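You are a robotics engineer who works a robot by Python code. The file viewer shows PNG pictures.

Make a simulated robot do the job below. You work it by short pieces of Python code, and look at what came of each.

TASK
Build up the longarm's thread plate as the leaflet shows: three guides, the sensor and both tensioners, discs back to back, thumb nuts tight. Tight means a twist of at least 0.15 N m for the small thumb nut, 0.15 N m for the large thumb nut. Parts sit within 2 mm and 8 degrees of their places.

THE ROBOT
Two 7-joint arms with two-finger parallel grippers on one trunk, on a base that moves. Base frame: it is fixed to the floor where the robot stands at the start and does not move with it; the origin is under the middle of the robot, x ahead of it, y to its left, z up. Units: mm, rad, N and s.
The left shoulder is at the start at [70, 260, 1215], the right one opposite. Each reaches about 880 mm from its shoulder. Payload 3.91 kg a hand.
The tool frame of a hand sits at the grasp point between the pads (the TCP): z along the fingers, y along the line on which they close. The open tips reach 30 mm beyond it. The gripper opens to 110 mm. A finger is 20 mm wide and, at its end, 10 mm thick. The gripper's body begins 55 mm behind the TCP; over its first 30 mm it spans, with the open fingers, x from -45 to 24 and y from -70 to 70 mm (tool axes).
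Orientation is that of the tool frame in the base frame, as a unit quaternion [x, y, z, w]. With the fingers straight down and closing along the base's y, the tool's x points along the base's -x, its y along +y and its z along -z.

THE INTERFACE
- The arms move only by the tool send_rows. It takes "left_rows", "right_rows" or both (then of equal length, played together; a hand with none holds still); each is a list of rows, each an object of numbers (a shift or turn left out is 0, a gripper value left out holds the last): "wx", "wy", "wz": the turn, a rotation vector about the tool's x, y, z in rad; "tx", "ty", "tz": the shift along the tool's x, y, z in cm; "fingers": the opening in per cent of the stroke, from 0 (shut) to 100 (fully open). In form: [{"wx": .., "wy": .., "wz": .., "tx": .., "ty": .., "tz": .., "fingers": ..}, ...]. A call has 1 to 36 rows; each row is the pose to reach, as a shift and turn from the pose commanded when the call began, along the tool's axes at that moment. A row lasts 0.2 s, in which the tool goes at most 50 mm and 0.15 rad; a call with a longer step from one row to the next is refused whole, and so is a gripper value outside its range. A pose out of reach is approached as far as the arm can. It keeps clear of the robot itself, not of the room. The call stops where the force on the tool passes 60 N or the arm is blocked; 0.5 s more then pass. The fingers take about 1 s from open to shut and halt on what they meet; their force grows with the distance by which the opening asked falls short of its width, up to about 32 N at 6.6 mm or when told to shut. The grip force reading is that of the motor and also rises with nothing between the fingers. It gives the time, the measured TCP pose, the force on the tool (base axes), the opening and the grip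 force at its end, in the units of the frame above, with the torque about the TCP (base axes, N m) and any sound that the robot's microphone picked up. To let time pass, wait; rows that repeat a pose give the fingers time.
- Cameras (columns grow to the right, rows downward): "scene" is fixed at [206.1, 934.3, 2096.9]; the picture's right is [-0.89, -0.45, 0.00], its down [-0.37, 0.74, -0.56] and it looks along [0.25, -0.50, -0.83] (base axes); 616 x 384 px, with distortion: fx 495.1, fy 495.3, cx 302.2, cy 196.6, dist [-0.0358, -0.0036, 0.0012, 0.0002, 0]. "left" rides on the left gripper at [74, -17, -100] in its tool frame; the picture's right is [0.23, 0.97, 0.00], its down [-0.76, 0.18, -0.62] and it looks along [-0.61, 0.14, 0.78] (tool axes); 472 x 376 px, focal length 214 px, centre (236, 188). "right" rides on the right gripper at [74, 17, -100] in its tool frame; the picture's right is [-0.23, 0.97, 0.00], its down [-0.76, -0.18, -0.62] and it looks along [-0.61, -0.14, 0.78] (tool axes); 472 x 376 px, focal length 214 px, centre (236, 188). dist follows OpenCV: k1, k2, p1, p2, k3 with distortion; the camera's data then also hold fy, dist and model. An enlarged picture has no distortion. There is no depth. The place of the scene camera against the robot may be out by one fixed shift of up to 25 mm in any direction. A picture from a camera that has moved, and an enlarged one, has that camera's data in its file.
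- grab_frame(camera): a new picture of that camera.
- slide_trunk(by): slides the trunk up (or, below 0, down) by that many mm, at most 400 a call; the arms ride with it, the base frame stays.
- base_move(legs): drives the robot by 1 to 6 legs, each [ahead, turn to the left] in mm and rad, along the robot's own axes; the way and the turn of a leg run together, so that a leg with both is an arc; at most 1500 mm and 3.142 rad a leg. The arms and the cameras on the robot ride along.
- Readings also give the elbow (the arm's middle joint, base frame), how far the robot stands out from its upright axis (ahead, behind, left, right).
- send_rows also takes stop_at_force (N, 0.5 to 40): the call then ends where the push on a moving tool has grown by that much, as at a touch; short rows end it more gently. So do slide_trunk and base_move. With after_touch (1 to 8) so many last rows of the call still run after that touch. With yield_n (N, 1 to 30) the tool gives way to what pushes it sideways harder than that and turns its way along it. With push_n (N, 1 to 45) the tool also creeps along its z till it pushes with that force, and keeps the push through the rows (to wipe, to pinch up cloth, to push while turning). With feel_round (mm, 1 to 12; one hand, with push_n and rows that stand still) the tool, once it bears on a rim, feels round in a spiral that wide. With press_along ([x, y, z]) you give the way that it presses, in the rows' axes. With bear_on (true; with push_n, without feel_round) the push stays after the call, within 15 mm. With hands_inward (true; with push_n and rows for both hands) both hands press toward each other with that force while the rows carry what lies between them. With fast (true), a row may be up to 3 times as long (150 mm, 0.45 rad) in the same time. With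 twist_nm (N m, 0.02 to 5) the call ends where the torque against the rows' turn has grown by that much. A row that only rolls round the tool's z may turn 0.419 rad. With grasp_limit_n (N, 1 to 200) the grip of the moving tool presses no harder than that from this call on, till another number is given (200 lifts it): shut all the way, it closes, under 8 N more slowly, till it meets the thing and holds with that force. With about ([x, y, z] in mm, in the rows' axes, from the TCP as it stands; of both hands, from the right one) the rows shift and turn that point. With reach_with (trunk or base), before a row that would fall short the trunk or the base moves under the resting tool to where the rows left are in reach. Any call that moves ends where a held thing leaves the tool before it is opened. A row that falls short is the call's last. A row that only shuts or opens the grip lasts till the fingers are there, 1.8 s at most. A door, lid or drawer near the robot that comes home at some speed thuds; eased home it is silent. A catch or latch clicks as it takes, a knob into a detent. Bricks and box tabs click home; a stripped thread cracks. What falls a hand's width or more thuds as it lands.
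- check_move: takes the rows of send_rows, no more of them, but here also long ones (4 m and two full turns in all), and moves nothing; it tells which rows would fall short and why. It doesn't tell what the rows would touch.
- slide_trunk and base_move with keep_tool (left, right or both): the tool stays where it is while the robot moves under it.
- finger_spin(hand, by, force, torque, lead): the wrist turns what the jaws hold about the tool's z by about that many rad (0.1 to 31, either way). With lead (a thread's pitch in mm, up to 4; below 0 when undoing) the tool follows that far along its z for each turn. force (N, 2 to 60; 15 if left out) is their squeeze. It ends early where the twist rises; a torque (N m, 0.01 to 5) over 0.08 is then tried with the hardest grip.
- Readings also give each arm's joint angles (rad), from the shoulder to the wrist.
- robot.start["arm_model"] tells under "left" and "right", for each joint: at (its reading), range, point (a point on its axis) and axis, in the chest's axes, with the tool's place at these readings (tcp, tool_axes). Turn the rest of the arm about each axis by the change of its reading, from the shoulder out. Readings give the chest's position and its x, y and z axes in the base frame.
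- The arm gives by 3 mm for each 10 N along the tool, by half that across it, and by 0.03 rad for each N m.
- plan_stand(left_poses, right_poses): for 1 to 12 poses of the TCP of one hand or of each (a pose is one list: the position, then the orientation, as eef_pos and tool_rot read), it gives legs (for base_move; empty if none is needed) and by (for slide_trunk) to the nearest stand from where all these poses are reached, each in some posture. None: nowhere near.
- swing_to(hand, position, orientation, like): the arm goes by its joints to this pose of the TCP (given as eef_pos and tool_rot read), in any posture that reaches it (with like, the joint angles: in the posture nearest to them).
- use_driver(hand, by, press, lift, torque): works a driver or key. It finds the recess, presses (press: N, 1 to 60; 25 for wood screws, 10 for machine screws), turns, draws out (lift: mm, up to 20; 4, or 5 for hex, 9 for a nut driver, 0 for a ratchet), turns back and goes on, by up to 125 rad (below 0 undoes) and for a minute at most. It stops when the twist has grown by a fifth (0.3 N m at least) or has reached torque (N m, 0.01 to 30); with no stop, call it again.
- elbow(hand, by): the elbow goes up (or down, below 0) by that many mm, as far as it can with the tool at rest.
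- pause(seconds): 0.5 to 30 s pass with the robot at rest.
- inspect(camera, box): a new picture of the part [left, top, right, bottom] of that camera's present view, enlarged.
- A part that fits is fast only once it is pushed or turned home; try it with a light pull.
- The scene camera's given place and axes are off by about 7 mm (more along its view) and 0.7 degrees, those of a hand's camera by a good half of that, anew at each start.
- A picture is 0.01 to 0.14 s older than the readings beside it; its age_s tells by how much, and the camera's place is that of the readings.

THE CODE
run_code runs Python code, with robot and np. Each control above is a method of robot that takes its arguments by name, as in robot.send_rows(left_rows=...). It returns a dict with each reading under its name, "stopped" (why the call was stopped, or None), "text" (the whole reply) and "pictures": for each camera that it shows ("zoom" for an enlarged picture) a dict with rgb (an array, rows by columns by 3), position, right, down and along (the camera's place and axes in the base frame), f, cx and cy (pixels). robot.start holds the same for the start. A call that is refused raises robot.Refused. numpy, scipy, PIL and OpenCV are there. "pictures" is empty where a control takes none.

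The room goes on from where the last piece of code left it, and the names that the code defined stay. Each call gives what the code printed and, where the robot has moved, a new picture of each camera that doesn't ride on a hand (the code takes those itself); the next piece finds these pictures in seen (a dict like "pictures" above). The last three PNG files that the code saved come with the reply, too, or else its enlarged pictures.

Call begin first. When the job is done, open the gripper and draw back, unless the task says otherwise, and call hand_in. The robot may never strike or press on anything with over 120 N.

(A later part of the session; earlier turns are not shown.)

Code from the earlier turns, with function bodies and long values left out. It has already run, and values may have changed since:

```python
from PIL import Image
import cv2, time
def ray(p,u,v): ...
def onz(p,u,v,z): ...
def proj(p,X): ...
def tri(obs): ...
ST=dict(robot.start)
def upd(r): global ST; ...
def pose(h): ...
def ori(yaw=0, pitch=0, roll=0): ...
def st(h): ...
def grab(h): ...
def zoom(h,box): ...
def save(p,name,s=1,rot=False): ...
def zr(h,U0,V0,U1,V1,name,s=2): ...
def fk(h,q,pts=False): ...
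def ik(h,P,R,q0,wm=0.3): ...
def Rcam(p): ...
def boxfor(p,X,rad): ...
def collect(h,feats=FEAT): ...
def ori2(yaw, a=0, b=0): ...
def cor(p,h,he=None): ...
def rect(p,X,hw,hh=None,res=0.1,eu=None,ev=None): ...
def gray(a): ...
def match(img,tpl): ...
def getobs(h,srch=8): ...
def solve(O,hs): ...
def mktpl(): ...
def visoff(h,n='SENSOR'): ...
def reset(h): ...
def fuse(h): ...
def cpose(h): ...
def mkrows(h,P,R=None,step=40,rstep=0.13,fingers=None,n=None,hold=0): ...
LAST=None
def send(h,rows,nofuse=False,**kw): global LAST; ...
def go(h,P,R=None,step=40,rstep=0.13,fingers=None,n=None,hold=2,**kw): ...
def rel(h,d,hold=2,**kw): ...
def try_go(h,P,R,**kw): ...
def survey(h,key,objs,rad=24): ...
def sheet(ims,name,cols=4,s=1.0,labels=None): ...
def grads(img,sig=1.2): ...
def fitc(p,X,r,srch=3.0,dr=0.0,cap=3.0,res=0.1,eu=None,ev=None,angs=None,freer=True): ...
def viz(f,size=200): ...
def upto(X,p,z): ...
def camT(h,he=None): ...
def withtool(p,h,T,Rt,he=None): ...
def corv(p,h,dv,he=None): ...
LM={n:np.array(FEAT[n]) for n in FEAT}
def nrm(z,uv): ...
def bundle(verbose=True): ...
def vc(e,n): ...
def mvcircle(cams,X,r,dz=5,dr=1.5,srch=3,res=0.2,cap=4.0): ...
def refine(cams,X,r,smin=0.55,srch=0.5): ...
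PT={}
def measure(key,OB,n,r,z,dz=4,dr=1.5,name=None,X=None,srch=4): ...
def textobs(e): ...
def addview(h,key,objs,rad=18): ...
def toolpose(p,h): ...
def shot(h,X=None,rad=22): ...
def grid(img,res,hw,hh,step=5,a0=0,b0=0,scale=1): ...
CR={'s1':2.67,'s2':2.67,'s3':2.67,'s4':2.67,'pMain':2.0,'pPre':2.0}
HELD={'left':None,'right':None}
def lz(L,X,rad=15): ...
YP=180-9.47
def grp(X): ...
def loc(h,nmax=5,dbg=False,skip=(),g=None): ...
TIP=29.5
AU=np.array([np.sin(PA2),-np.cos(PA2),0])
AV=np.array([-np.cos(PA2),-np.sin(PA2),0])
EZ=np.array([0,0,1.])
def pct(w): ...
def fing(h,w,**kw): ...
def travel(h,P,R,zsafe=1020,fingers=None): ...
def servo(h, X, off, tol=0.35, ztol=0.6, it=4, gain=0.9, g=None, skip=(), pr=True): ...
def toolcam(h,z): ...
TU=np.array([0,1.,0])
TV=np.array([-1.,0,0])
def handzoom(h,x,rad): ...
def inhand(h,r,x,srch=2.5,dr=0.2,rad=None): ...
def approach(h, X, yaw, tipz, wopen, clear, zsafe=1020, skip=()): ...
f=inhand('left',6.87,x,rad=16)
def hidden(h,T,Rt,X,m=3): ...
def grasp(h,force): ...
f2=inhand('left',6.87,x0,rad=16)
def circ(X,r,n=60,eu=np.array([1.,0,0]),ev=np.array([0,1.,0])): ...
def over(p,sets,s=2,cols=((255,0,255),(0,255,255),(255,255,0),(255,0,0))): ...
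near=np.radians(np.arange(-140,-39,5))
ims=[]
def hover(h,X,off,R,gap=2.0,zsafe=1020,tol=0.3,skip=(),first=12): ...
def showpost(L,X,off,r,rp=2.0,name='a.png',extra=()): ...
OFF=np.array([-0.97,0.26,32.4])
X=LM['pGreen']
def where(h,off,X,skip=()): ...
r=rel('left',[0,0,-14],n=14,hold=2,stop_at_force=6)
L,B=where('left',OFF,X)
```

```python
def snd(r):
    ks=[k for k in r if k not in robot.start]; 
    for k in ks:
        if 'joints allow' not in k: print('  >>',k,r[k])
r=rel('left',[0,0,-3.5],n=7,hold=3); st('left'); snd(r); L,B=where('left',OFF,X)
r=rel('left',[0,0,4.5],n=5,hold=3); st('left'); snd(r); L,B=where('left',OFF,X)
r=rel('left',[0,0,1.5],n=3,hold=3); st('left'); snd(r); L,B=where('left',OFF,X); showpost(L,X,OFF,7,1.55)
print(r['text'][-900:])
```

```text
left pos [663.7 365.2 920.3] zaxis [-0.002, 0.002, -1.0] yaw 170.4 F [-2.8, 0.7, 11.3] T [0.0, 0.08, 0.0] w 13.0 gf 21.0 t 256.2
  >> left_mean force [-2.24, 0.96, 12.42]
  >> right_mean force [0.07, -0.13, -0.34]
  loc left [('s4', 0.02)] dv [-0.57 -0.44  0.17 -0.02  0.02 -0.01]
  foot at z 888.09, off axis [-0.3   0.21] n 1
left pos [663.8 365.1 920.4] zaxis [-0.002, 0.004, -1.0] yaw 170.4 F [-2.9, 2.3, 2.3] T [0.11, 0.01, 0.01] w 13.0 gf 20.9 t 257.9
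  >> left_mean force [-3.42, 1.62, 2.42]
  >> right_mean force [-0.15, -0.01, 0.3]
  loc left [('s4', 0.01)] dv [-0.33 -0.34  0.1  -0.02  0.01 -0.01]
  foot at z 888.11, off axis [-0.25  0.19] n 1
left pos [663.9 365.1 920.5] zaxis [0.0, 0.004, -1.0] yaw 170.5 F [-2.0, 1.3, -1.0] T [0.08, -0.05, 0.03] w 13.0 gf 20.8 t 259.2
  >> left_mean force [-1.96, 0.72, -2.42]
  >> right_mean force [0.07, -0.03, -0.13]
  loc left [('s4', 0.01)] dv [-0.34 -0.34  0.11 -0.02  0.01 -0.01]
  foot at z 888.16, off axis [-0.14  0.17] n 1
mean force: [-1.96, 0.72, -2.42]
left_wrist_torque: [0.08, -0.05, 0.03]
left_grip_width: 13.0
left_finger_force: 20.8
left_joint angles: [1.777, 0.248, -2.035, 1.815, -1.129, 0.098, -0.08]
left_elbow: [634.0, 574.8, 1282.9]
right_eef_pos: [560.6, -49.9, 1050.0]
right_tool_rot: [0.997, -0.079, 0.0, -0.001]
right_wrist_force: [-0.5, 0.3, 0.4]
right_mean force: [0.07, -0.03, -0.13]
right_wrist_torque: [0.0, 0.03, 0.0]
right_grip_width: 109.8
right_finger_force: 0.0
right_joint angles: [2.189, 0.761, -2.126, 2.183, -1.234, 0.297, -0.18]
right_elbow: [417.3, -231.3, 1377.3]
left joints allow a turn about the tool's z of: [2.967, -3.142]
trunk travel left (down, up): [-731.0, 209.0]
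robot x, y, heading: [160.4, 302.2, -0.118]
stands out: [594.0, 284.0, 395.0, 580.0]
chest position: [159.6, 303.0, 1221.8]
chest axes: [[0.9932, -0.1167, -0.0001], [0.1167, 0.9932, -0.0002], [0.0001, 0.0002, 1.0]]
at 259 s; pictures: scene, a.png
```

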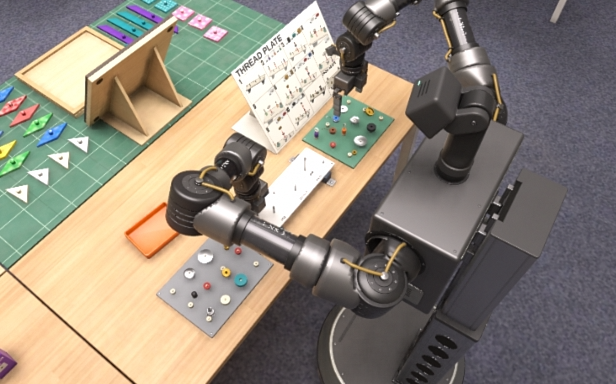

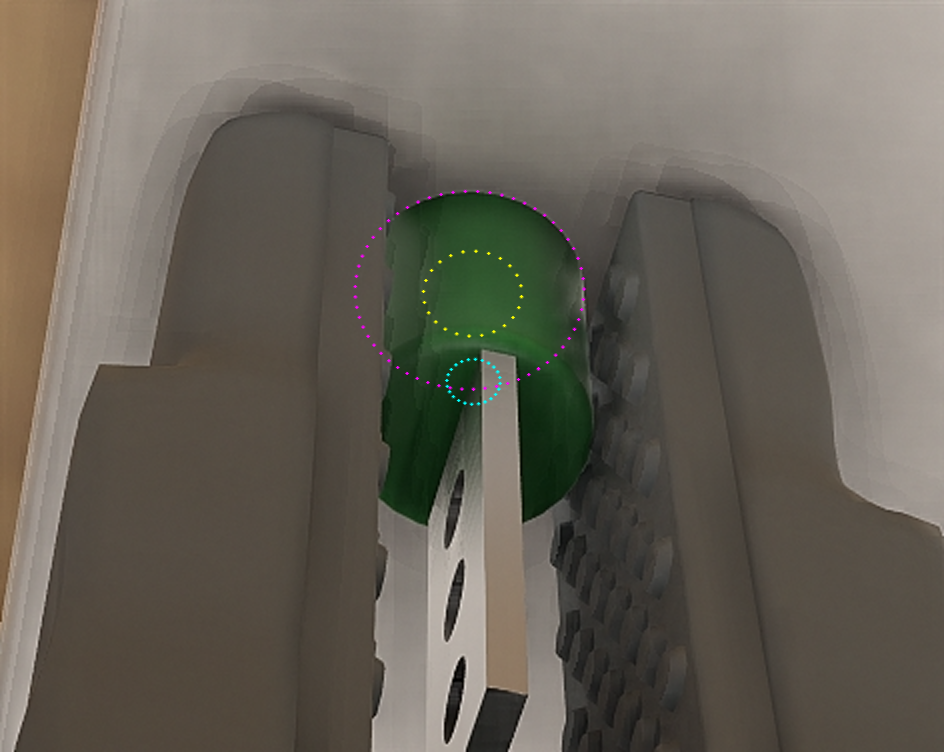

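```python
def mf(h): return LAST.get(h+'_mean force',ST[h+'_wrist_force'])
r=rel('left',[0,0,1.0],n=2,hold=3); print(mf('left')); L,B=where('left',OFF,X)
r=rel('left',[0,0,-8],n=8,hold=3); print(mf('left')); L,B=where('left',OFF,X)
r=rel('left',[0,0,5],n=4,hold=3); print(mf('left'))
fing('left',28); HELD['left']=None; st('left')
L=loc('left'); z=lz(L,X+[0,0,0],20)
rel('left',[0,0,50],step=12)
L=loc('left'); z2=lz(L,X+[0,0,5],22)
def guide_model(X,top=True):
    b=np.array([X[0],X[1],888.4]); return [circ(b,7),circ(b+[0,0,15.6],7),[b+AV*a+AU*c+EZ*k for a in(-6,6) for c in(-1,1) for k in (16,45.5)]]
sheet([over(z,guide_model(X),1.7),over(z2,guide_model(X),1.7)],'a.png',2)
```

```text
[-1.8, 0.15, -6.0]
  loc left [('s4', 0.01)] dv [-0.03  0.24  0.02  0.01  0.    0.01]
  foot at z 887.53, off axis [-0.42  0.27] n 1
cmd mismatch left [ 0.44 -0.04  5.91] [-0.   -0.01 -0.  ]
[-1.3, 2.3, 14.02]
  loc left [('s4', 0.02)] dv [-0.62  0.05  0.19  0.01  0.02  0.01]
  foot at z 888.02, off axis [-0.14  0.21] n 1
cmd mismatch left [ 0.1  0.1 -5. ] [0.   0.01 0.  ]
[-2.78, -0.28, 1.73]
left pos [663.6 365.9 921. ] zaxis [0.0, 0.002, -1.0] yaw 170.2 F [-0.5, 0.2, 0.5] T [0.0, 0.0, 0.0] w 28.0 gf 0.0 t 265.0
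  loc left [('s4', 0.01)] dv [-0.11 -0.32  0.03 -0.02  0.01 -0.01]
at 266 s; pictures: scene, a.png
```

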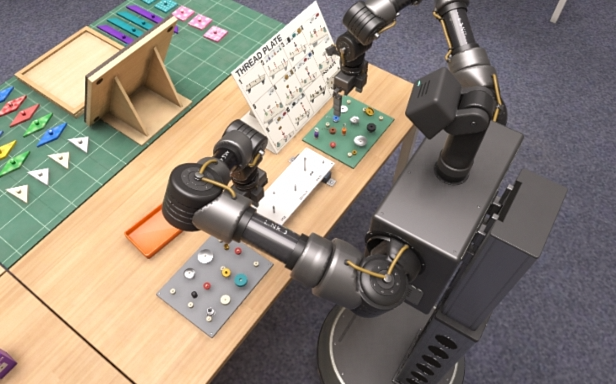

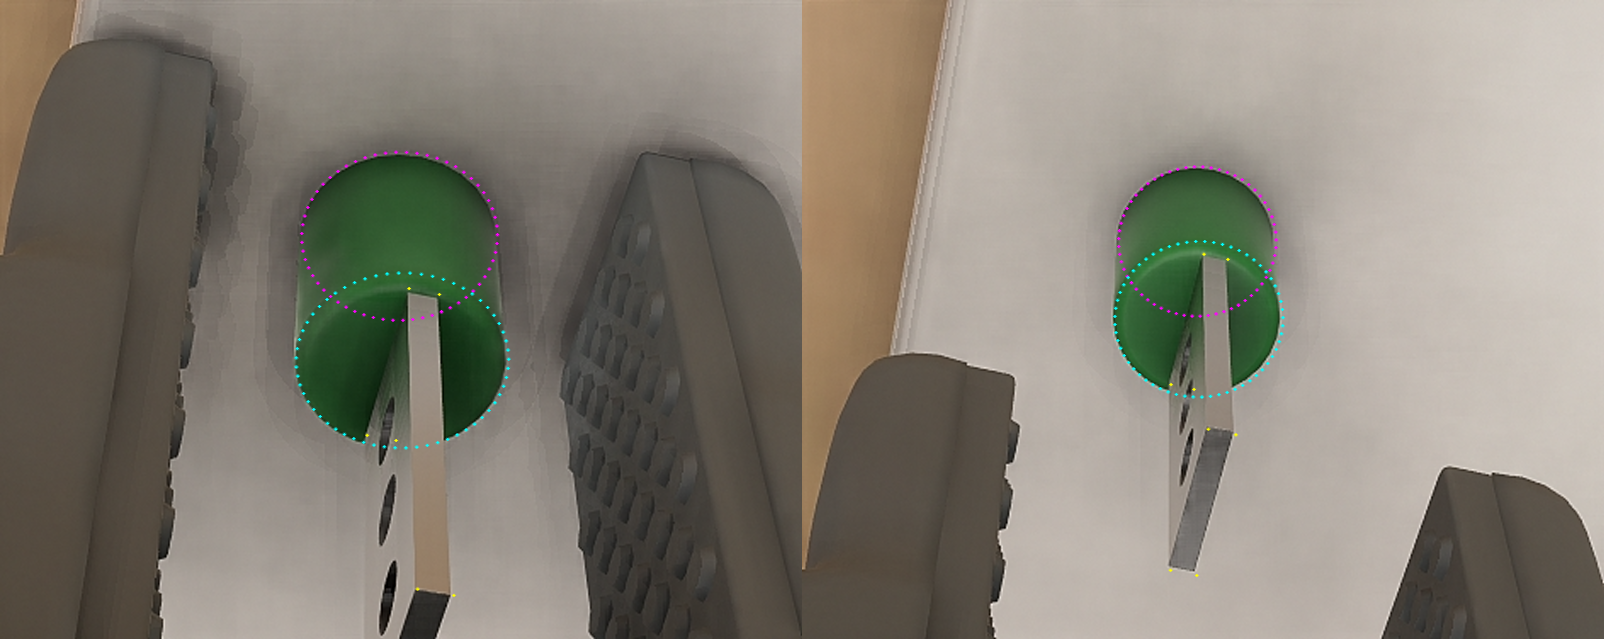

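```python
travel('left',[640,520,1040],ori(YP))
def pick_guide(h,n):
    X=PT[n][0].copy(); X[2]=884.2
    L=approach(h,X,YP,871.5,28,895)
    grasp(h,25); L=loc(h); xb=L['R'].T@(np.array([X[0],X[1],868.3])-L['T']); print('foot expected in tool',xb)
    r=rel(h,[0,0,14],step=3,stop_at_force=8); rel(h,[0,0,30],step=15); st(h); HELD[h]=(-15,33)
    z=handzoom(h,[0,0,18],17); g=fitc(z,xb,7.0,srch=2,eu=TU,ev=TV,angs=near,freer=False); print(g['X'],g['s'])
    x,y,zb=g['X']; Image.fromarray(over(z,[circ([x,y,zb],7),circ([x,y,zb-15.5],7),[[x+a,y,zb-k] for a in (-6,0,6) for k in (16,24,30,35)]])).save('a.png')
    return g['X']
OFF=pick_guide('right','orange')
```

```text
servo err [ 1.88 -2.13  0.35] n 3
  servo err [-0.78  0.05 -0.19] n 4
  servo err [-0.6  -0.01 -0.31] n 4
  servo err [-1.22 -0.01  0.44] n 4
  servo err [ 1.1  -0.06 -0.48] n 3
  servo err [-0.89  0.54  0.81] n 4
right pos [569.  -63.8 900.3] zaxis [0.002, -0.0, -1.0] yaw 170.4 F [0.0, 0.0, -0.4] T [0.03, -0.02, 0.04] w 28.5 gf 0.1 t 276.4
right pos [568.5 -64.2 900.7] zaxis [0.0, 0.002, -1.0] yaw 170.4 F [0.0, 0.0, 1.0] T [0.02, -0.01, -0.02] w 13.0 gf 20.4 t 278.1
foot expected in tool [-0.48 -0.92 32.3 ]
right pos [569.5 -63.5 944.7] zaxis [0.0, 0.002, -1.0] yaw 170.4 F [0.4, 0.3, -0.3] T [0.02, -0.01, -0.02] w 13.0 gf 20.0 t 280.8
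[-1.08 -0.11 32.3 ] 1.0
at 281 s; pictures: scene, a.png
```

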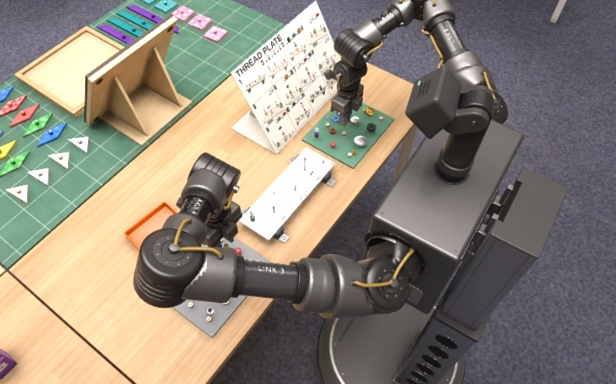

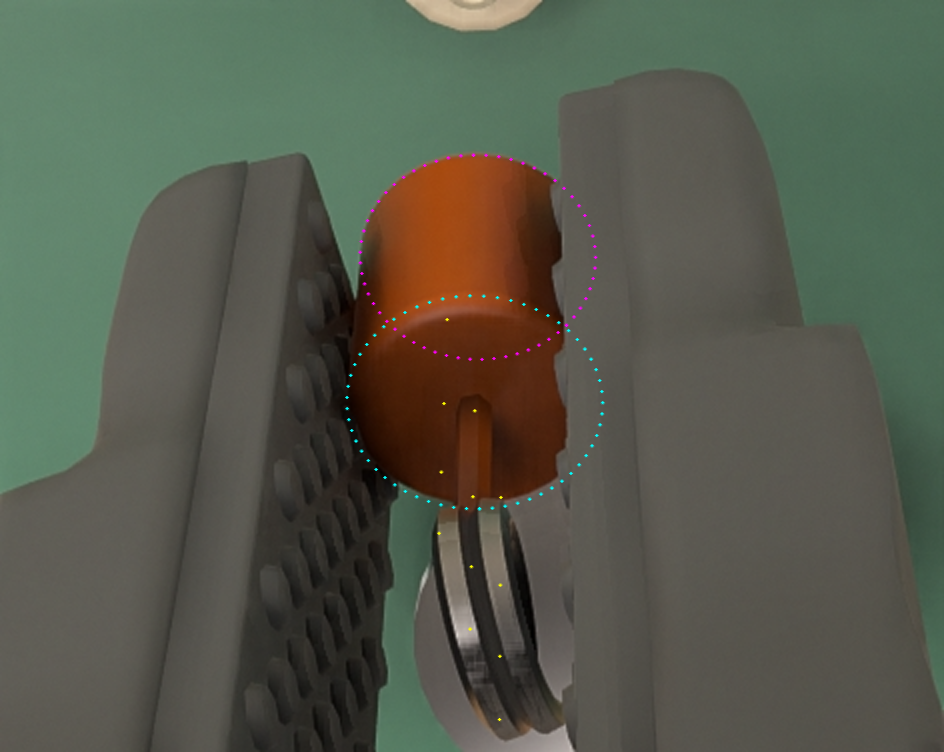

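```python
servo.__defaults__=(0.35,0.6,4,0.65,None,(),True)
X=LM['pOrange'].copy(); X[2]=898.3
L,e=hover('right',X,OFF,ori(YP)); z0=showpost(L,X,OFF,7,1.55); st('right')
if np.hypot(*e[:2])<0.6:
    r=rel('right',[0,0,-13.5],n=14,hold=2,stop_at_force=7,nofuse=True); st('right'); snd(r)
    L,B=where('right',OFF,X); showpost(L,X,OFF,7,1.55,'b.png')
```

```text
servo err [0.04 1.2  0.96] n 5
  servo err [ 0.17 -0.    0.26] n 4
  servo err [ 0.41 -1.09 -0.37] n 3
  servo err [-0.71 -0.53 -0.42] n 2
  servo err [ 0.08 -0.05 -0.24] n 3
right pos [651.2 259.1 933. ] zaxis [0.0, 0.0, -1.0] yaw 170.4 F [0.3, -0.3, 0.8] T [0.01, 0.03, 0.01] w 13.0 gf 20.8 t 289.6
right pos [650.1 258.6 919.9] zaxis [0.004, -0.0, -1.0] yaw 170.4 F [1.8, 2.2, 3.2] T [0.01, 0.02, 0.0] w 13.0 gf 20.6 t 293.0
  >> left_mean force [-0.08, -0.01, -0.11]
  >> right_mean force [1.88, 0.69, 3.88]
  >> heard snap
  loc right [('s4', 0.02)] dv [ 0.3   0.53  0.51  0.13 -0.05 -0.03]
  foot at z 888.42, off axis [-0.1   0.09] n 1
at 293 s; pictures: scene, a.png, b.png
```

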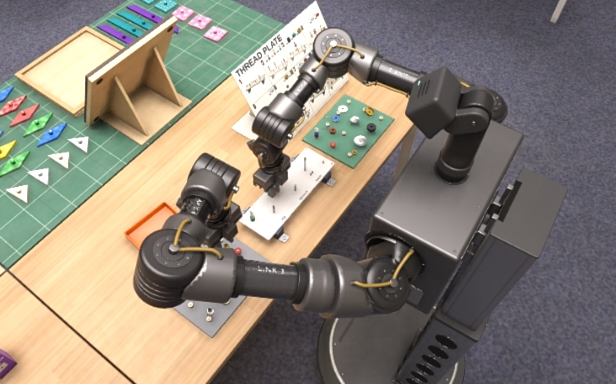

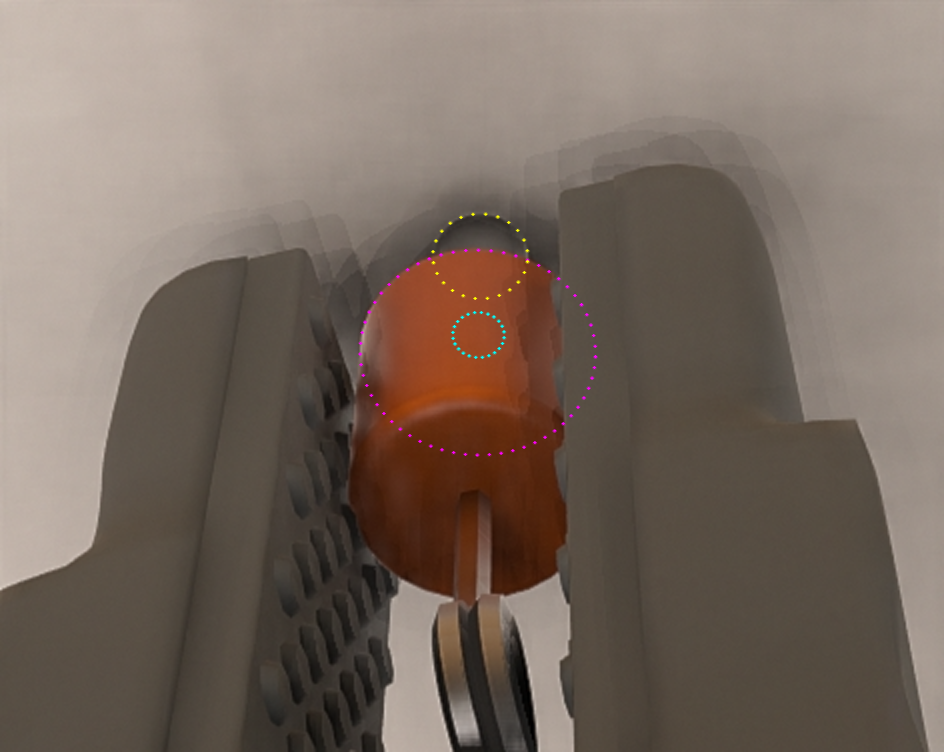

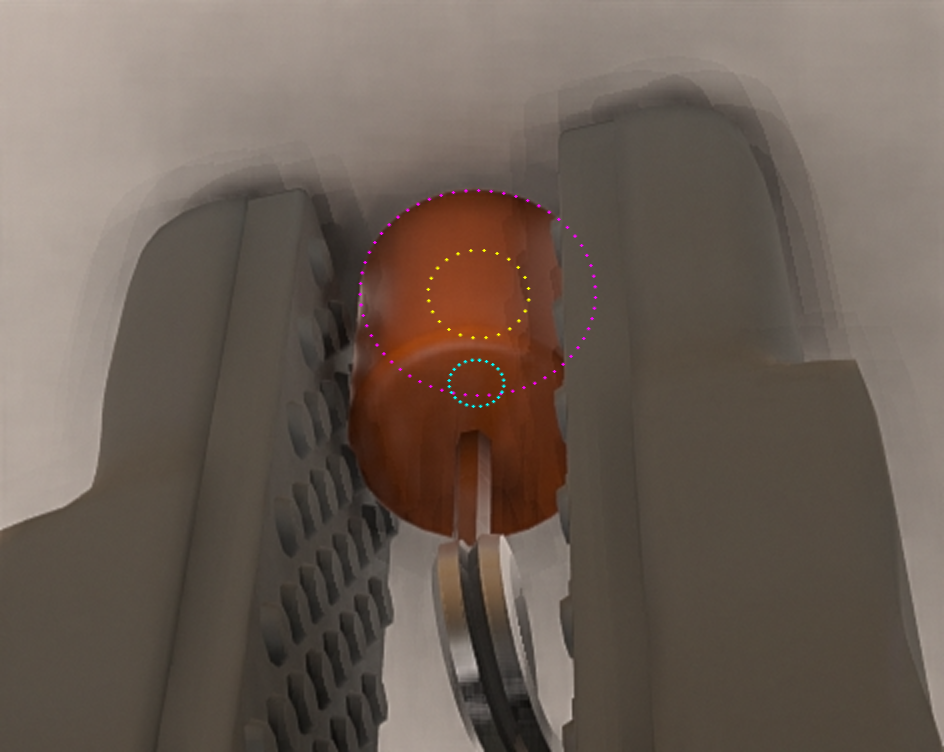

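```python
def press_pull(h,off,X):
    r=rel(h,[0,0,-3],n=6,hold=3,nofuse=True); print('press',mf(h),r.get('heard')); 
    r=rel(h,[0,0,6.5],n=6,hold=3,nofuse=True); print('pull',mf(h),r.get('heard')); L,B=where(h,off,X)
    r=rel(h,[0,0,-4],n=4,hold=3,nofuse=True); print('rest',mf(h),r.get('heard'))
press_pull('right',OFF,X)
fing('right',28); HELD['right']=None; rel('right',[0,0,50],step=12)
L=loc('right'); z2=lz(L,X+[0,0,5],22)
def ringmodel(X,zc,r,du=0):
    b=np.array([X[0],X[1],888.4]); return [circ(b,7),circ(b+[0,0,15.6],7),circ(b+EZ*zc+AU*du,r,24,AV,EZ)]
Image.fromarray(over(z2,ringmodel(X,34.5,5.3,1.2))).save('b.png')
OFF=pick_guide('right','purple')
```

```text
press [-0.16, -0.75, 10.23] None
pull [-1.03, -0.01, -5.67] None
  loc right [('s4', 0.01)] dv [ 0.4   0.16  0.09  0.03 -0.03 -0.07]
  foot at z 888.03, off axis [-0.3  0.4] n 1
rest [-1.56, -0.64, 4.71] None
  servo err [-2.62 -1.75 -0.38] n 4
  servo err [ 0.14 -0.37 -0.29] n 4
  servo err [ 0.17 -0.19 -0.67] n 3
  servo err [0.96 0.27 0.71] n 3
  servo err [-0.28 -0.43 -0.4 ] n 3
right pos [641.6 -10.3 901.8] zaxis [0.002, 0.004, -1.0] yaw 170.9 F [-0.5, -1.3, -1.2] T [-0.02, -0.01, -0.01] w 28.1 gf 0.0 t 310.3
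right pos [642.  -10.8 901.5] zaxis [-0.006, -0.002, -1.0] yaw 171.1 F [1.2, -0.7, -0.1] T [0.0, -0.03, 0.02] w 12.8 gf 21.2 t 312.1
foot expected in tool [-0.35 -0.2  32.56]
right pos [642.7 -11.  944.9] zaxis [-0.006, -0.002, -1.0] yaw 171.1 F [0.6, 0.1, -0.5] T [-0.02, -0.06, 0.03] w 12.8 gf 20.8 t 314.6
[-0.21 -0.13 32.56] 1.0
at 315 s; pictures: scene, b.png, a.png
```

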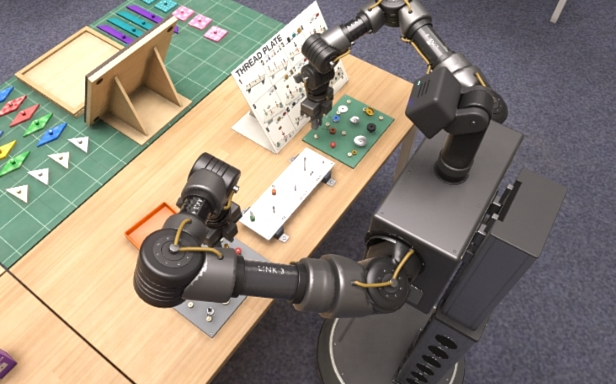

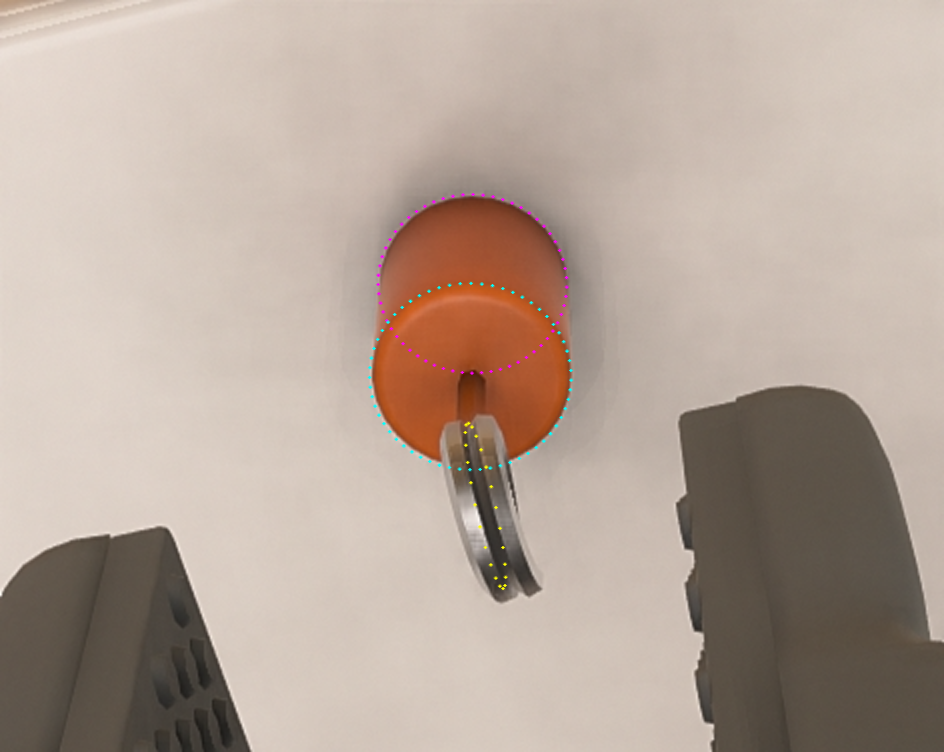

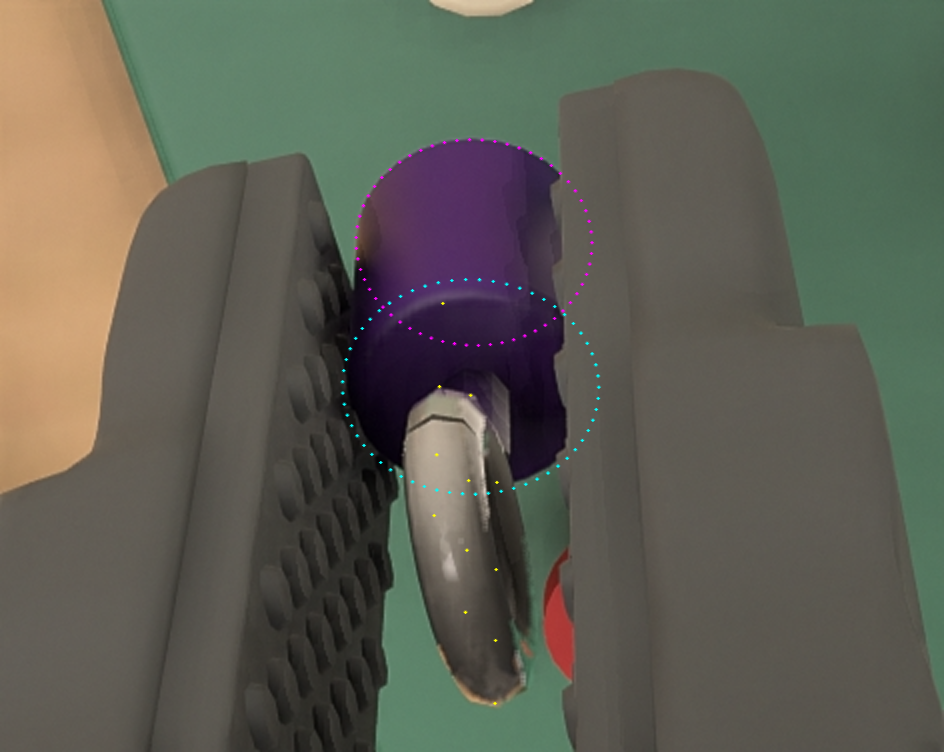

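```python
X=LM['pPurple'].copy(); X[2]=898.3
L,e=hover('right',X,OFF,ori(YP)); z0=showpost(L,X,OFF,7,1.55); st('right')
if np.hypot(*e[:2])<0.6:
    r=rel('right',[0,0,-13.5],n=14,hold=2,stop_at_force=7,nofuse=True); st('right'); snd(r)
    L,B=where('right',OFF,X); showpost(L,X,OFF,7,1.55,'b.png')
```

```text
servo err [ 0.29 -1.7  -0.7 ] n 3
  servo err [ 0.35 -0.42 -0.37] n 3
  servo err [-0.42  0.37  1.44] n 3
  servo err [-0.74  0.53 -0.59] n 3
  servo err [ 0.48 -0.    0.63] n 3
  servo err [ 0.46 -0.12 -0.15] n 3
  servo err [ 0.35 -0.08 -0.16] n 3
  servo err [-0.07 -0.09  0.05] n 3
right pos [570.   93.2 931.4] zaxis [0.002, 0.004, -1.0] yaw 170.4 F [0.2, -0.1, -0.2] T [-0.03, -0.01, 0.01] w 12.8 gf 21.2 t 324.0
right pos [571.3  92.6 921.1] zaxis [0.0, 0.002, -1.0] yaw 170.4 F [-1.4, -0.7, 3.5] T [-0.03, 0.03, -0.04] w 12.8 gf 21.0 t 327.4
  >> left_mean force [-0.28, 0.47, 0.27]
  >> right_mean force [-0.76, 0.01, 3.82]
  >> heard snap
  foot at z 888.60, off axis [0.14 0.05] n 3
at 327 s; pictures: scene, a.png, b.png
```

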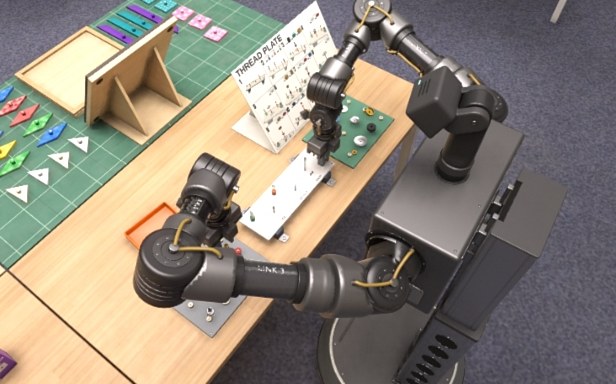

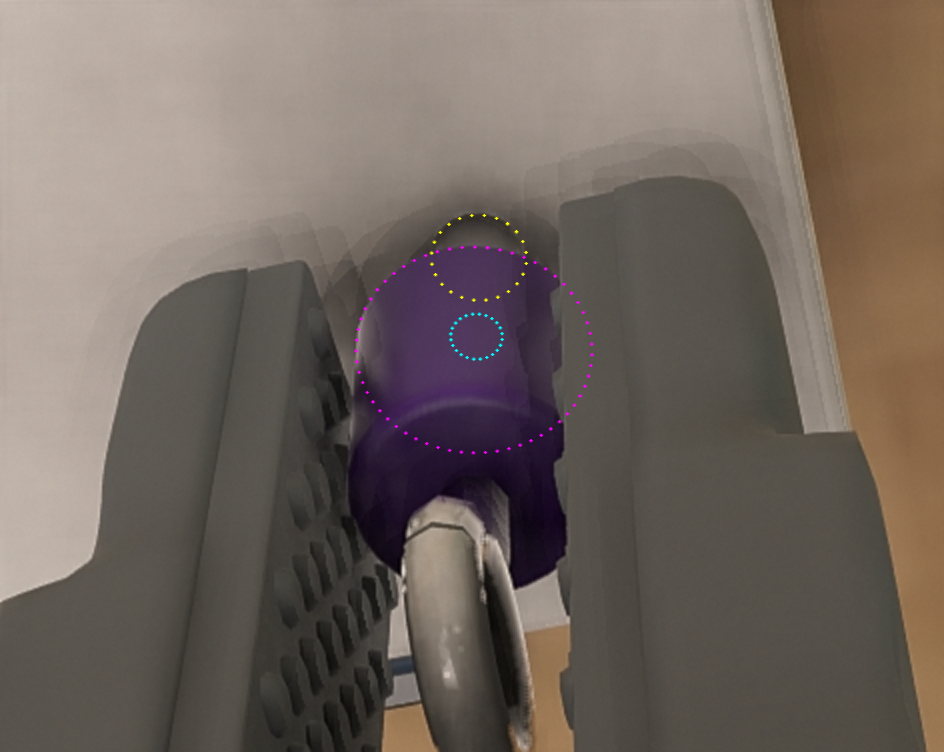

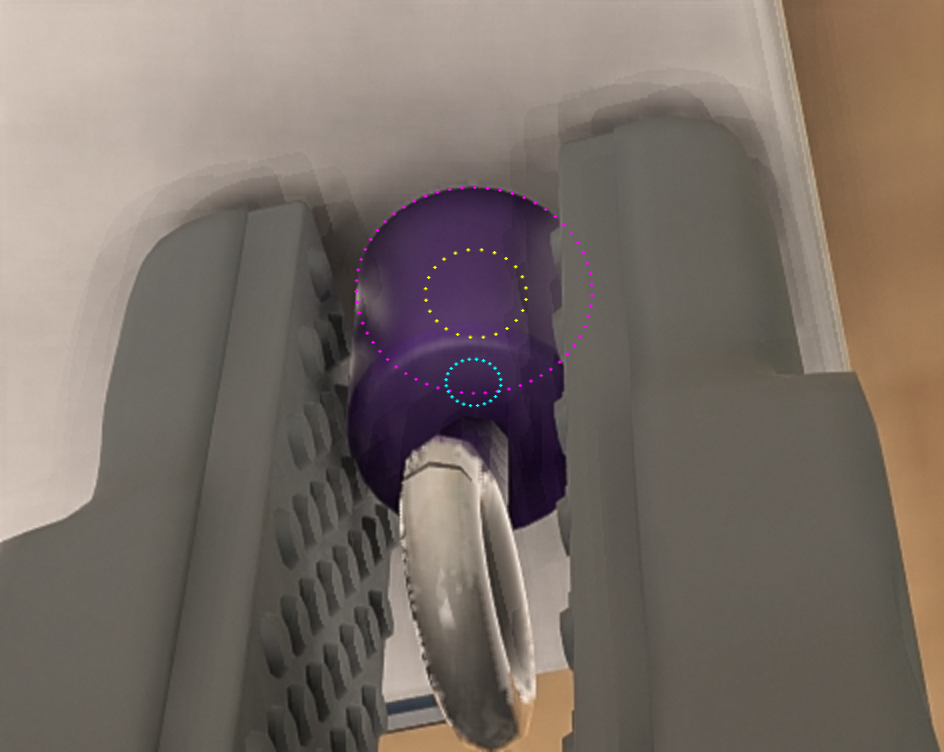

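```python
press_pull('right',OFF,X)
fing('right',28); HELD['right']=None; rel('right',[0,0,50],step=12)
L=loc('right'); z2=lz(L,X+[0,0,5],22)
Image.fromarray(over(z2,ringmodel(X,30.2,6.1,0))).save('b.png')
OBS={n:(LM[n][0],LM[n][1],6.5,875) for n in LM if n.startswith('peg')}
for n,r,zt in (('felt1',9.5,875),('felt2',9.5,875),('felt3',9.5,875),('teal',17,879),('bnut',12.5,878),('cap',7.5,875),('bspring',6.5,875),('cone',11,883),('sLow',15.5,875),('lLow',21,875),('sUp',15.5,875),('lUp',21,875),('blue',11.5,871),('dial',16,864),('cup',15.5,875),('spacer',7,867),('knut',15,883),('green',6.5,875),('orange',6.5,875),('purple',6.5,875)):
    OBS[n]=(PT[n][0][0],PT[n][0][1],r,zt)
OBS['brown']=(605.3,-55.6,11.5,871); OBS['cream']=(614.5,599,12.5,875); OBS['cone']=(632.5,643.5,11,883)
def clear(n,yaw,wopen,wshut,X=None,thick=11):
    x,y=(OBS[n][:2] if X is None else X[:2]); ex,ey,_=ori(yaw).as_matrix().T; best=(99,'')
    for k,(a,b,r,zt) in OBS.items():
        if k==n: continue
        d=np.array([a-x,b-y,0]); u=abs(d@ex); v=abs(d@ey)
        du=max(u-10,0); dv=max(wshut/2-v,v-wopen/2-thick,0); c=np.hypot(du,dv)-r
        if c<best[0]: best=(round(float(c),1),k)
    return best
for n in ('spacer','teal','cap','felt1','sLow','sUp','bspring','bnut','blue','felt3','lLow','lUp','felt2','cup','cone','dial','knut'):
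    D=2*OBS[n][2]; print(n,[(y,clear(n,y,D+9,D)[0]) for y in range(90,270,15)])
```

```text
press [-0.51, -1.07, 10.86] None
pull [0.08, -0.15, -0.13] pop
  foot at z 890.54, off axis [0.32 0.12] n 3
rest [-0.11, -0.53, 5.39] None
spacer [(90, -0.4), (105, -3.3), (120, -6.5), (135, -6.5), (150, -6.5), (165, -6.5), (180, -6.5), (195, -3.3), (210, -0.4), (225, 1.8), (240, 4.6), (255, 1.8)]
teal [(90, 2.8), (105, 1.4), (120, 5.5), (135, 13.3), (150, 17.5), (165, 18.8), (180, 17.9), (195, 18.2), (210, 17.4), (225, 9.5), (240, 2.9), (255, 1.9)]
cap [(90, 12.0), (105, 9.6), (120, 5.2), (135, 4.6), (150, 3.9), (165, -1.5), (180, -1.0), (195, -0.2), (210, -1.3), (225, -1.0), (240, 4.6), (255, 9.1)]
felt1 [(90, 5.1), (105, 4.4), (120, 3.6), (135, 8.2), (150, 14.2), (165, 18.4), (180, 21.2), (195, 19.4), (210, 16.2), (225, 10.7), (240, 5.0), (255, 3.5)]
sLow [(90, 22.5), (105, 22.2), (120, 19.4), (135, 13.3), (150, 10.4), (165, 11.6), (180, 11.0), (195, 10.8), (210, 14.7), (225, 21.5), (240, 21.9), (255, 23.1)]
sUp [(90, 16.8), (105, 16.5), (120, 17.2), (135, 18.4), (150, 20.3), (165, 19.4), (180, 19.5), (195, 23.6), (210, 20.7), (225, 19.0), (240, 16.1), (255, 17.4)]
bspring [(90, -1.3), (105, 2.5), (120, 3.1), (135, 6.0), (150, 11.2), (165, 12.5), (180, 10.1), (195, 6.0), (210, 0.6), (225, -0.9), (240, 0.8), (255, 0.4)]
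bnut [(90, -6.5), (105, -5.0), (120, -1.1), (135, 3.1), (150, 7.1), (165, 4.7), (180, 0.6), (195, -3.6), (210, -6.5), (225, -6.5), (240, -6.5), (255, -6.5)]
blue [(90, 12.2), (105, 12.9), (120, 7.5), (135, 3.4), (150, 0.8), (165, -5.4), (180, -6.2), (195, -6.1), (210, -6.5), (225, -0.2), (240, 5.0), (255, 8.7)]
felt3 [(90, 31.2), (105, 30.2), (120, 32.4), (135, 31.5), (150, 30.3), (165, 26.2), (180, 24.0), (195, 24.9), (210, 25.6), (225, 23.9), (240, 25.2), (255, 29.2)]
lLow [(90, 19.9), (105, 20.6), (120, 19.2), (135, 15.7), (150, 10.9), (165, 11.6), (180, 11.0), (195, 11.7), (210, 17.7), (225, 24.6), (240, 19.8), (255, 20.5)]
lUp [(90, 19.8), (105, 20.5), (120, 23.0), (135, 15.3), (150, 6.2), (165, 2.1), (180, 3.3), (195, 2.1), (210, 7.9), (225, 17.0), (240, 19.7), (255, 20.4)]
felt2 [(90, 17.1), (105, 11.4), (120, 6.0), (135, 4.7), (150, 6.3), (165, 5.5), (180, 4.8), (195, 9.0), (210, 15.1), (225, 19.5), (240, 21.4), (255, 20.6)]
cup [(90, -6.5), (105, -6.5), (120, -4.8), (135, -0.0), (150, 4.7), (165, 9.3), (180, 9.1), (195, 4.6), (210, -0.2), (225, -5.0), (240, -6.5), (255, -6.5)]
cone [(90, 2.5), (105, 6.2), (120, 7.3), (135, 3.5), (150, 0.2), (165, -3.4), (180, -6.5), (195, -6.5), (210, -6.5), (225, -6.5), (240, -4.6), (255, -0.7)]
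dial [(90, 13.0), (105, 8.1), (120, 3.6), (135, -1.7), (150, -6.5), (165, -6.5), (180, -6.5), (195, -4.4), (210, 1.4), (225, 6.1), (240, 10.8), (255, 15.7)]
knut [(90, 16.8), (105, 16.5), (120, 19.3), (135, 13.3), (150, 10.5), (165, 11.8), (180, 11.2), (195, 10.9), (210, 14.7), (225, 18.8), (240, 16.1), (255, 17.4)]
at 335 s; pictures: scene, b.png
```

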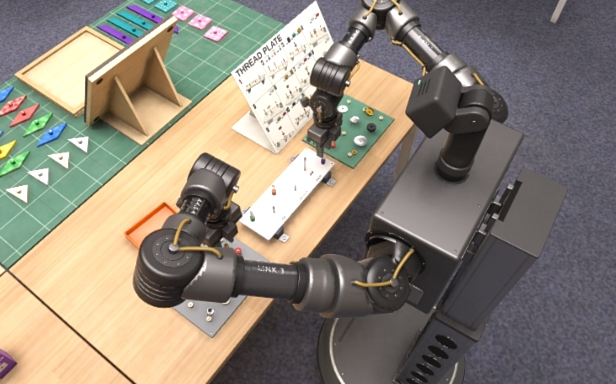

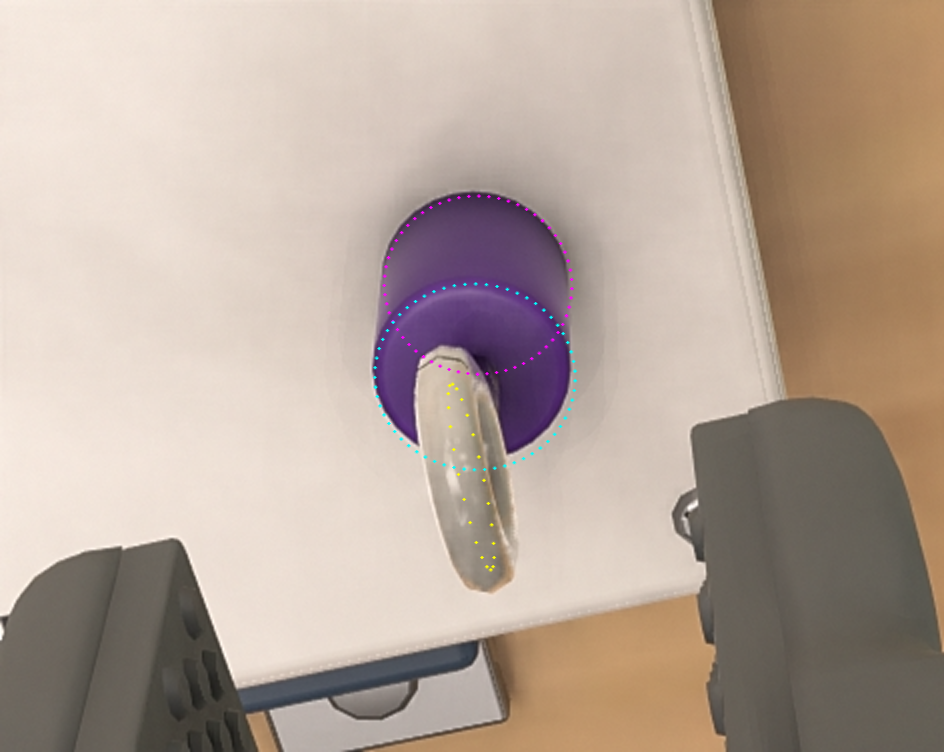

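```python
Xg=np.array([X[0],X[1],904.3])
L,e=servo('right',[X[0],X[1],912],[0,0,TIP],tol=0.5,ztol=2,it=3)
r=rel('right',[e[0],e[1],891.5-912+e[2]],step=5,stop_at_force=5)
L,e=servo('right',[X[0],X[1],891.5],[0,0,TIP],tol=0.4,ztol=0.5,it=3)
grasp('right',25); HELD['right']=(-15,33); L=loc('right'); OFF=L['R'].T@(np.array([X[0],X[1],888.4])-L['T']); print(OFF)
for i in range(4):
    r=rel('right',[0,0,0.6],n=1,hold=4,nofuse=True); print(mf('right'),r.get('heard')); L,B=where('right',OFF,X)
    if mf('right')[2]<-2: break
showpost(L,X,OFF,7,1.55,'b.png')
```

```text
servo err [ -1.26   1.11 -28.17] n 4
  servo err [-0.42 -0.34 -8.83] n 4
  servo err [ 0.06  0.13 -3.77] n 4
  servo err [-0.12 -0.01 -1.4 ] n 3
  servo err [-0.27 -0.74 -0.07] n 3
  servo err [0.18 0.94 0.05] n 3
  servo err [0.44 0.03 0.27] n 3
  servo err [0.48 0.   0.28] n 3
right pos [569.5  93.1 920.1] zaxis [-0.002, 0.002, -1.0] yaw 170.5 F [-0.4, -0.5, 0.0] T [0.01, 0.02, 0.0] w 13.1 gf 21.2 t 343.0
[ 0.17  0.07 32.65]
[-0.55, -0.23, -0.11] None
  foot at z 889.28, off axis [-0.04  0.04] n 3
[-0.62, -0.23, 0.27] None
  foot at z 889.30, off axis [-0.04  0.03] n 3
[-0.57, -0.33, -0.02] None
  foot at z 890.12, off axis [-0.01  0.01] n 3
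[-0.23, -0.3, -0.07] None
  foot at z 891.22, off axis [-0.04 -0.02] n 3
at 347 s; pictures: scene, b.png
```

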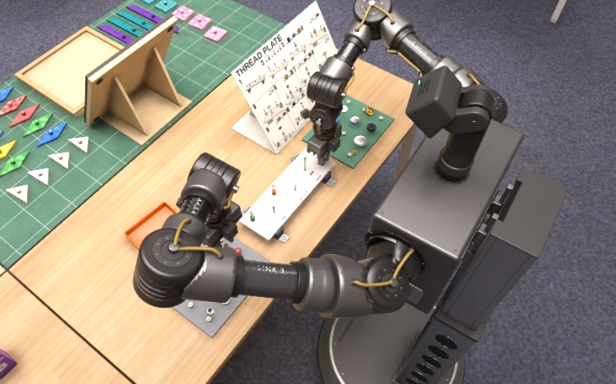

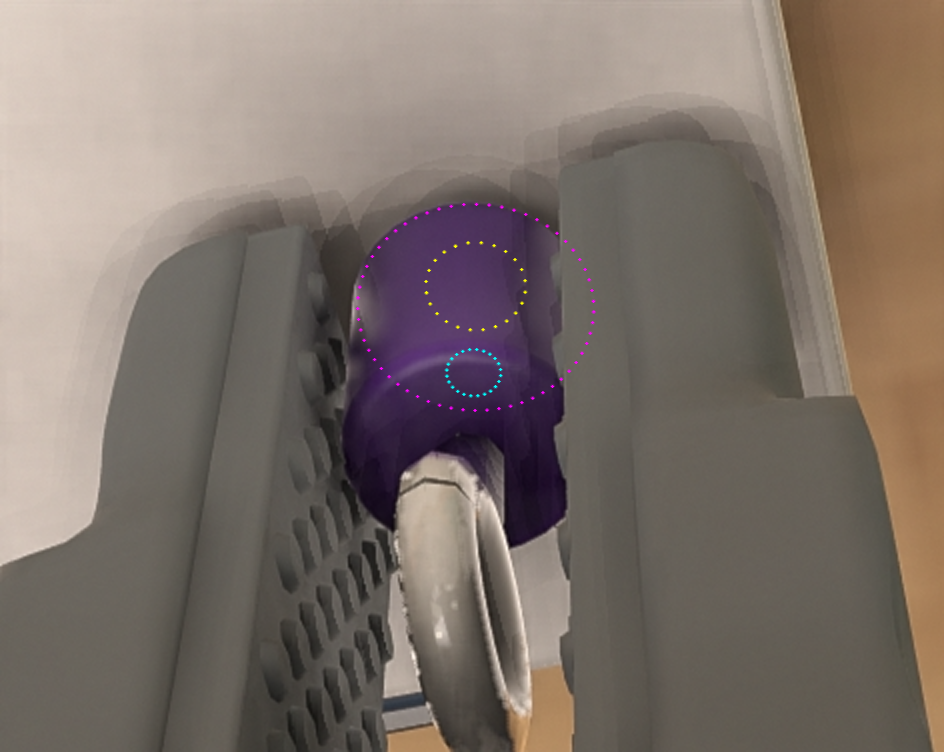

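```python
r=rel('right',[0,0,16],step=3); snd(r)
z=handzoom('right',[0,0,18],17); g=fitc(z,OFF,7.0,srch=2,eu=TU,ev=TV,angs=near,freer=False); print(g['X'],g['s']); OFF=g['X']
rel('right',[0,0,-4],step=2)
L,e=servo('right',X+[0,0,2],OFF,tol=0.3,ztol=1.0,it=5,gain=0.65)
if np.hypot(*e[:2])<0.6:
    r=rel('right',[0,0,-13.7+e[2]],n=14,hold=3,stop_at_force=9,nofuse=True); st('right'); snd(r)
    L,B=where('right',OFF,X); showpost(L,X,OFF,7,1.55,'b.png')
```

```text
>> left_mean force [0.24, -0.12, 0.24]
  >> right_mean force [0.02, -0.02, -0.08]
[ 0.31 -0.16 32.65] 0.9226673245429993
  servo err [ 0.16 -0.52 -2.36] n 3
  servo err [-0.16 -0.54 -1.21] n 3
  servo err [-0.79  0.31 -0.  ] n 3
  servo err [0.18 0.66 0.08] n 3
  servo err [ 0.35 -0.33  0.28] n 3
  servo err [ 0.39 -0.27  0.31] n 3
right pos [570.2  93.3 920.5] zaxis [0.0, 0.0, -1.0] yaw 170.5 F [-1.9, -0.3, 1.1] T [-0.06, 0.0, 0.0] w 13.1 gf 20.7 t 357.1
  >> left_mean force [0.0, -0.03, 0.48]
  >> right_mean force [-0.89, -0.06, 0.62]
  >> heard snap
  foot at z 887.92, off axis [-0.15  0.12] n 3
at 357 s; pictures: scene, b.png
```

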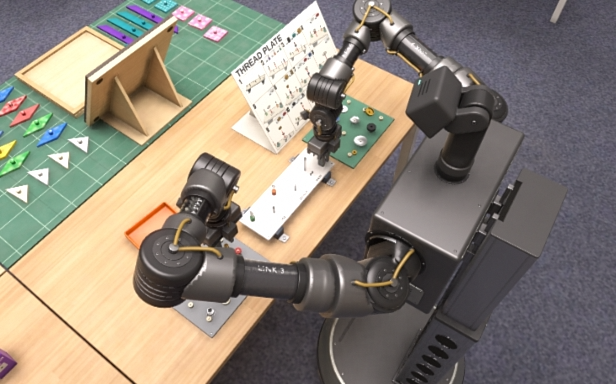

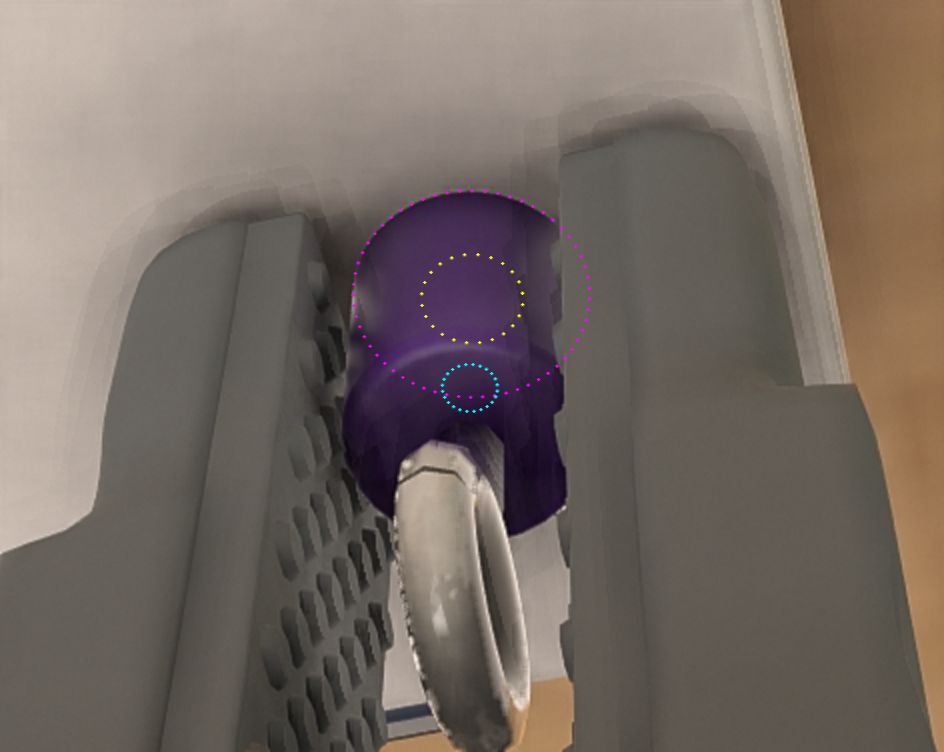

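```python
_upd=upd
def upd(r):
    if r.get('heard'): print('  HEARD:',r['heard'])
    return _upd(r)
r=rel('right',[0,0,-2.5],n=5,hold=3,nofuse=True); print(mf('right'))
r=rel('right',[0,0,1.5],n=3,hold=3,nofuse=True); print(mf('right'))
fing('right',28); HELD['right']=None; rel('right',[0,0,50],step=12)
L=loc('right'); z2=lz(L,X+[0,0,5],22)
Image.fromarray(over(z2,ringmodel(X,30.2,6.1,0))).save('b.png')
def pick(h,n,yaw,tipz,D,ztop,force=14,wextra=9,X=None,rh=3.5,zh=None,clearz=None,close=True):
    X=np.array((LM[n] if n in LM else PT[n][0]) if X is None else X).copy(); X[2]=ztop
    L=approach(h,X,yaw,tipz,D+wextra,clearz or max(ztop+6,882))
    if L is None: return
    zh=ztop if zh is None else zh
    x=L['R'].T@(np.array([X[0],X[1],zh])-L['T']); print('expected',x); f=inhand(h,rh,x,dr=0.0,rad=D/2+6)
    if not close: Image.fromarray(over(f['z'],[circ(f['X'],rh,24),circ(f['X']+[0,0,zh-ztop],D/2)])).save('a.png'); return f
    return take(h,n,X,D,ztop,force,rh,zh)
def take(h,n,X,D,ztop,force=14,rh=3.5,zh=None):
    zh=ztop if zh is None else zh
    CR.pop(n,None); OBS.pop(n,None)
    grasp(h,force); L=loc(h); x=L['R'].T@(np.array([X[0],X[1],zh])-L['T']); f1=inhand(h,rh,x,dr=0.0,rad=D/2+6)
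    r=rel(h,[0,0,14],step=3,stop_at_force=6)
    if r['stopped']: st(h); return
    rel(h,[0,0,25],step=12); st(h); HELD[h]=(10,40)
    f=inhand(h,rh,x,dr=0.0,rad=D/2+6)
    Image.fromarray(over(f['z'],[circ(f['X'],rh,24),circ(f['X']+[0,0,zh-ztop],D/2)])).save('a.png'); return f
f=pick('right','spacer',240,860.3,14,866.3,close=False)
```

```text
[-0.86, -1.09, 8.2]
[-0.69, -0.93, 5.41]
  servo err [-0.55 -1.02  0.48] n 5
  servo err [ 0.23 -0.44 -0.66] n 5
  servo err [-0.8   0.45  0.19] n 3
  servo err [ 0.5  -0.19  0.15] n 3
right pos [507.   -5.1 889. ] zaxis [0.002, -0.003, -1.0] yaw -120.2 F [0.4, -0.4, 0.4] T [0.0, 0.02, -0.01] w 23.1 gf 0.0 t 371.4
expected [ 0.07  0.54 23.35]
  in hand r=3.50: at [ 0.02  0.52 23.35] fit r 3.54 score 0.84 by size [ 0.84  0.74 21.98]
at 371 s; pictures: scene, b.png, a.png
```

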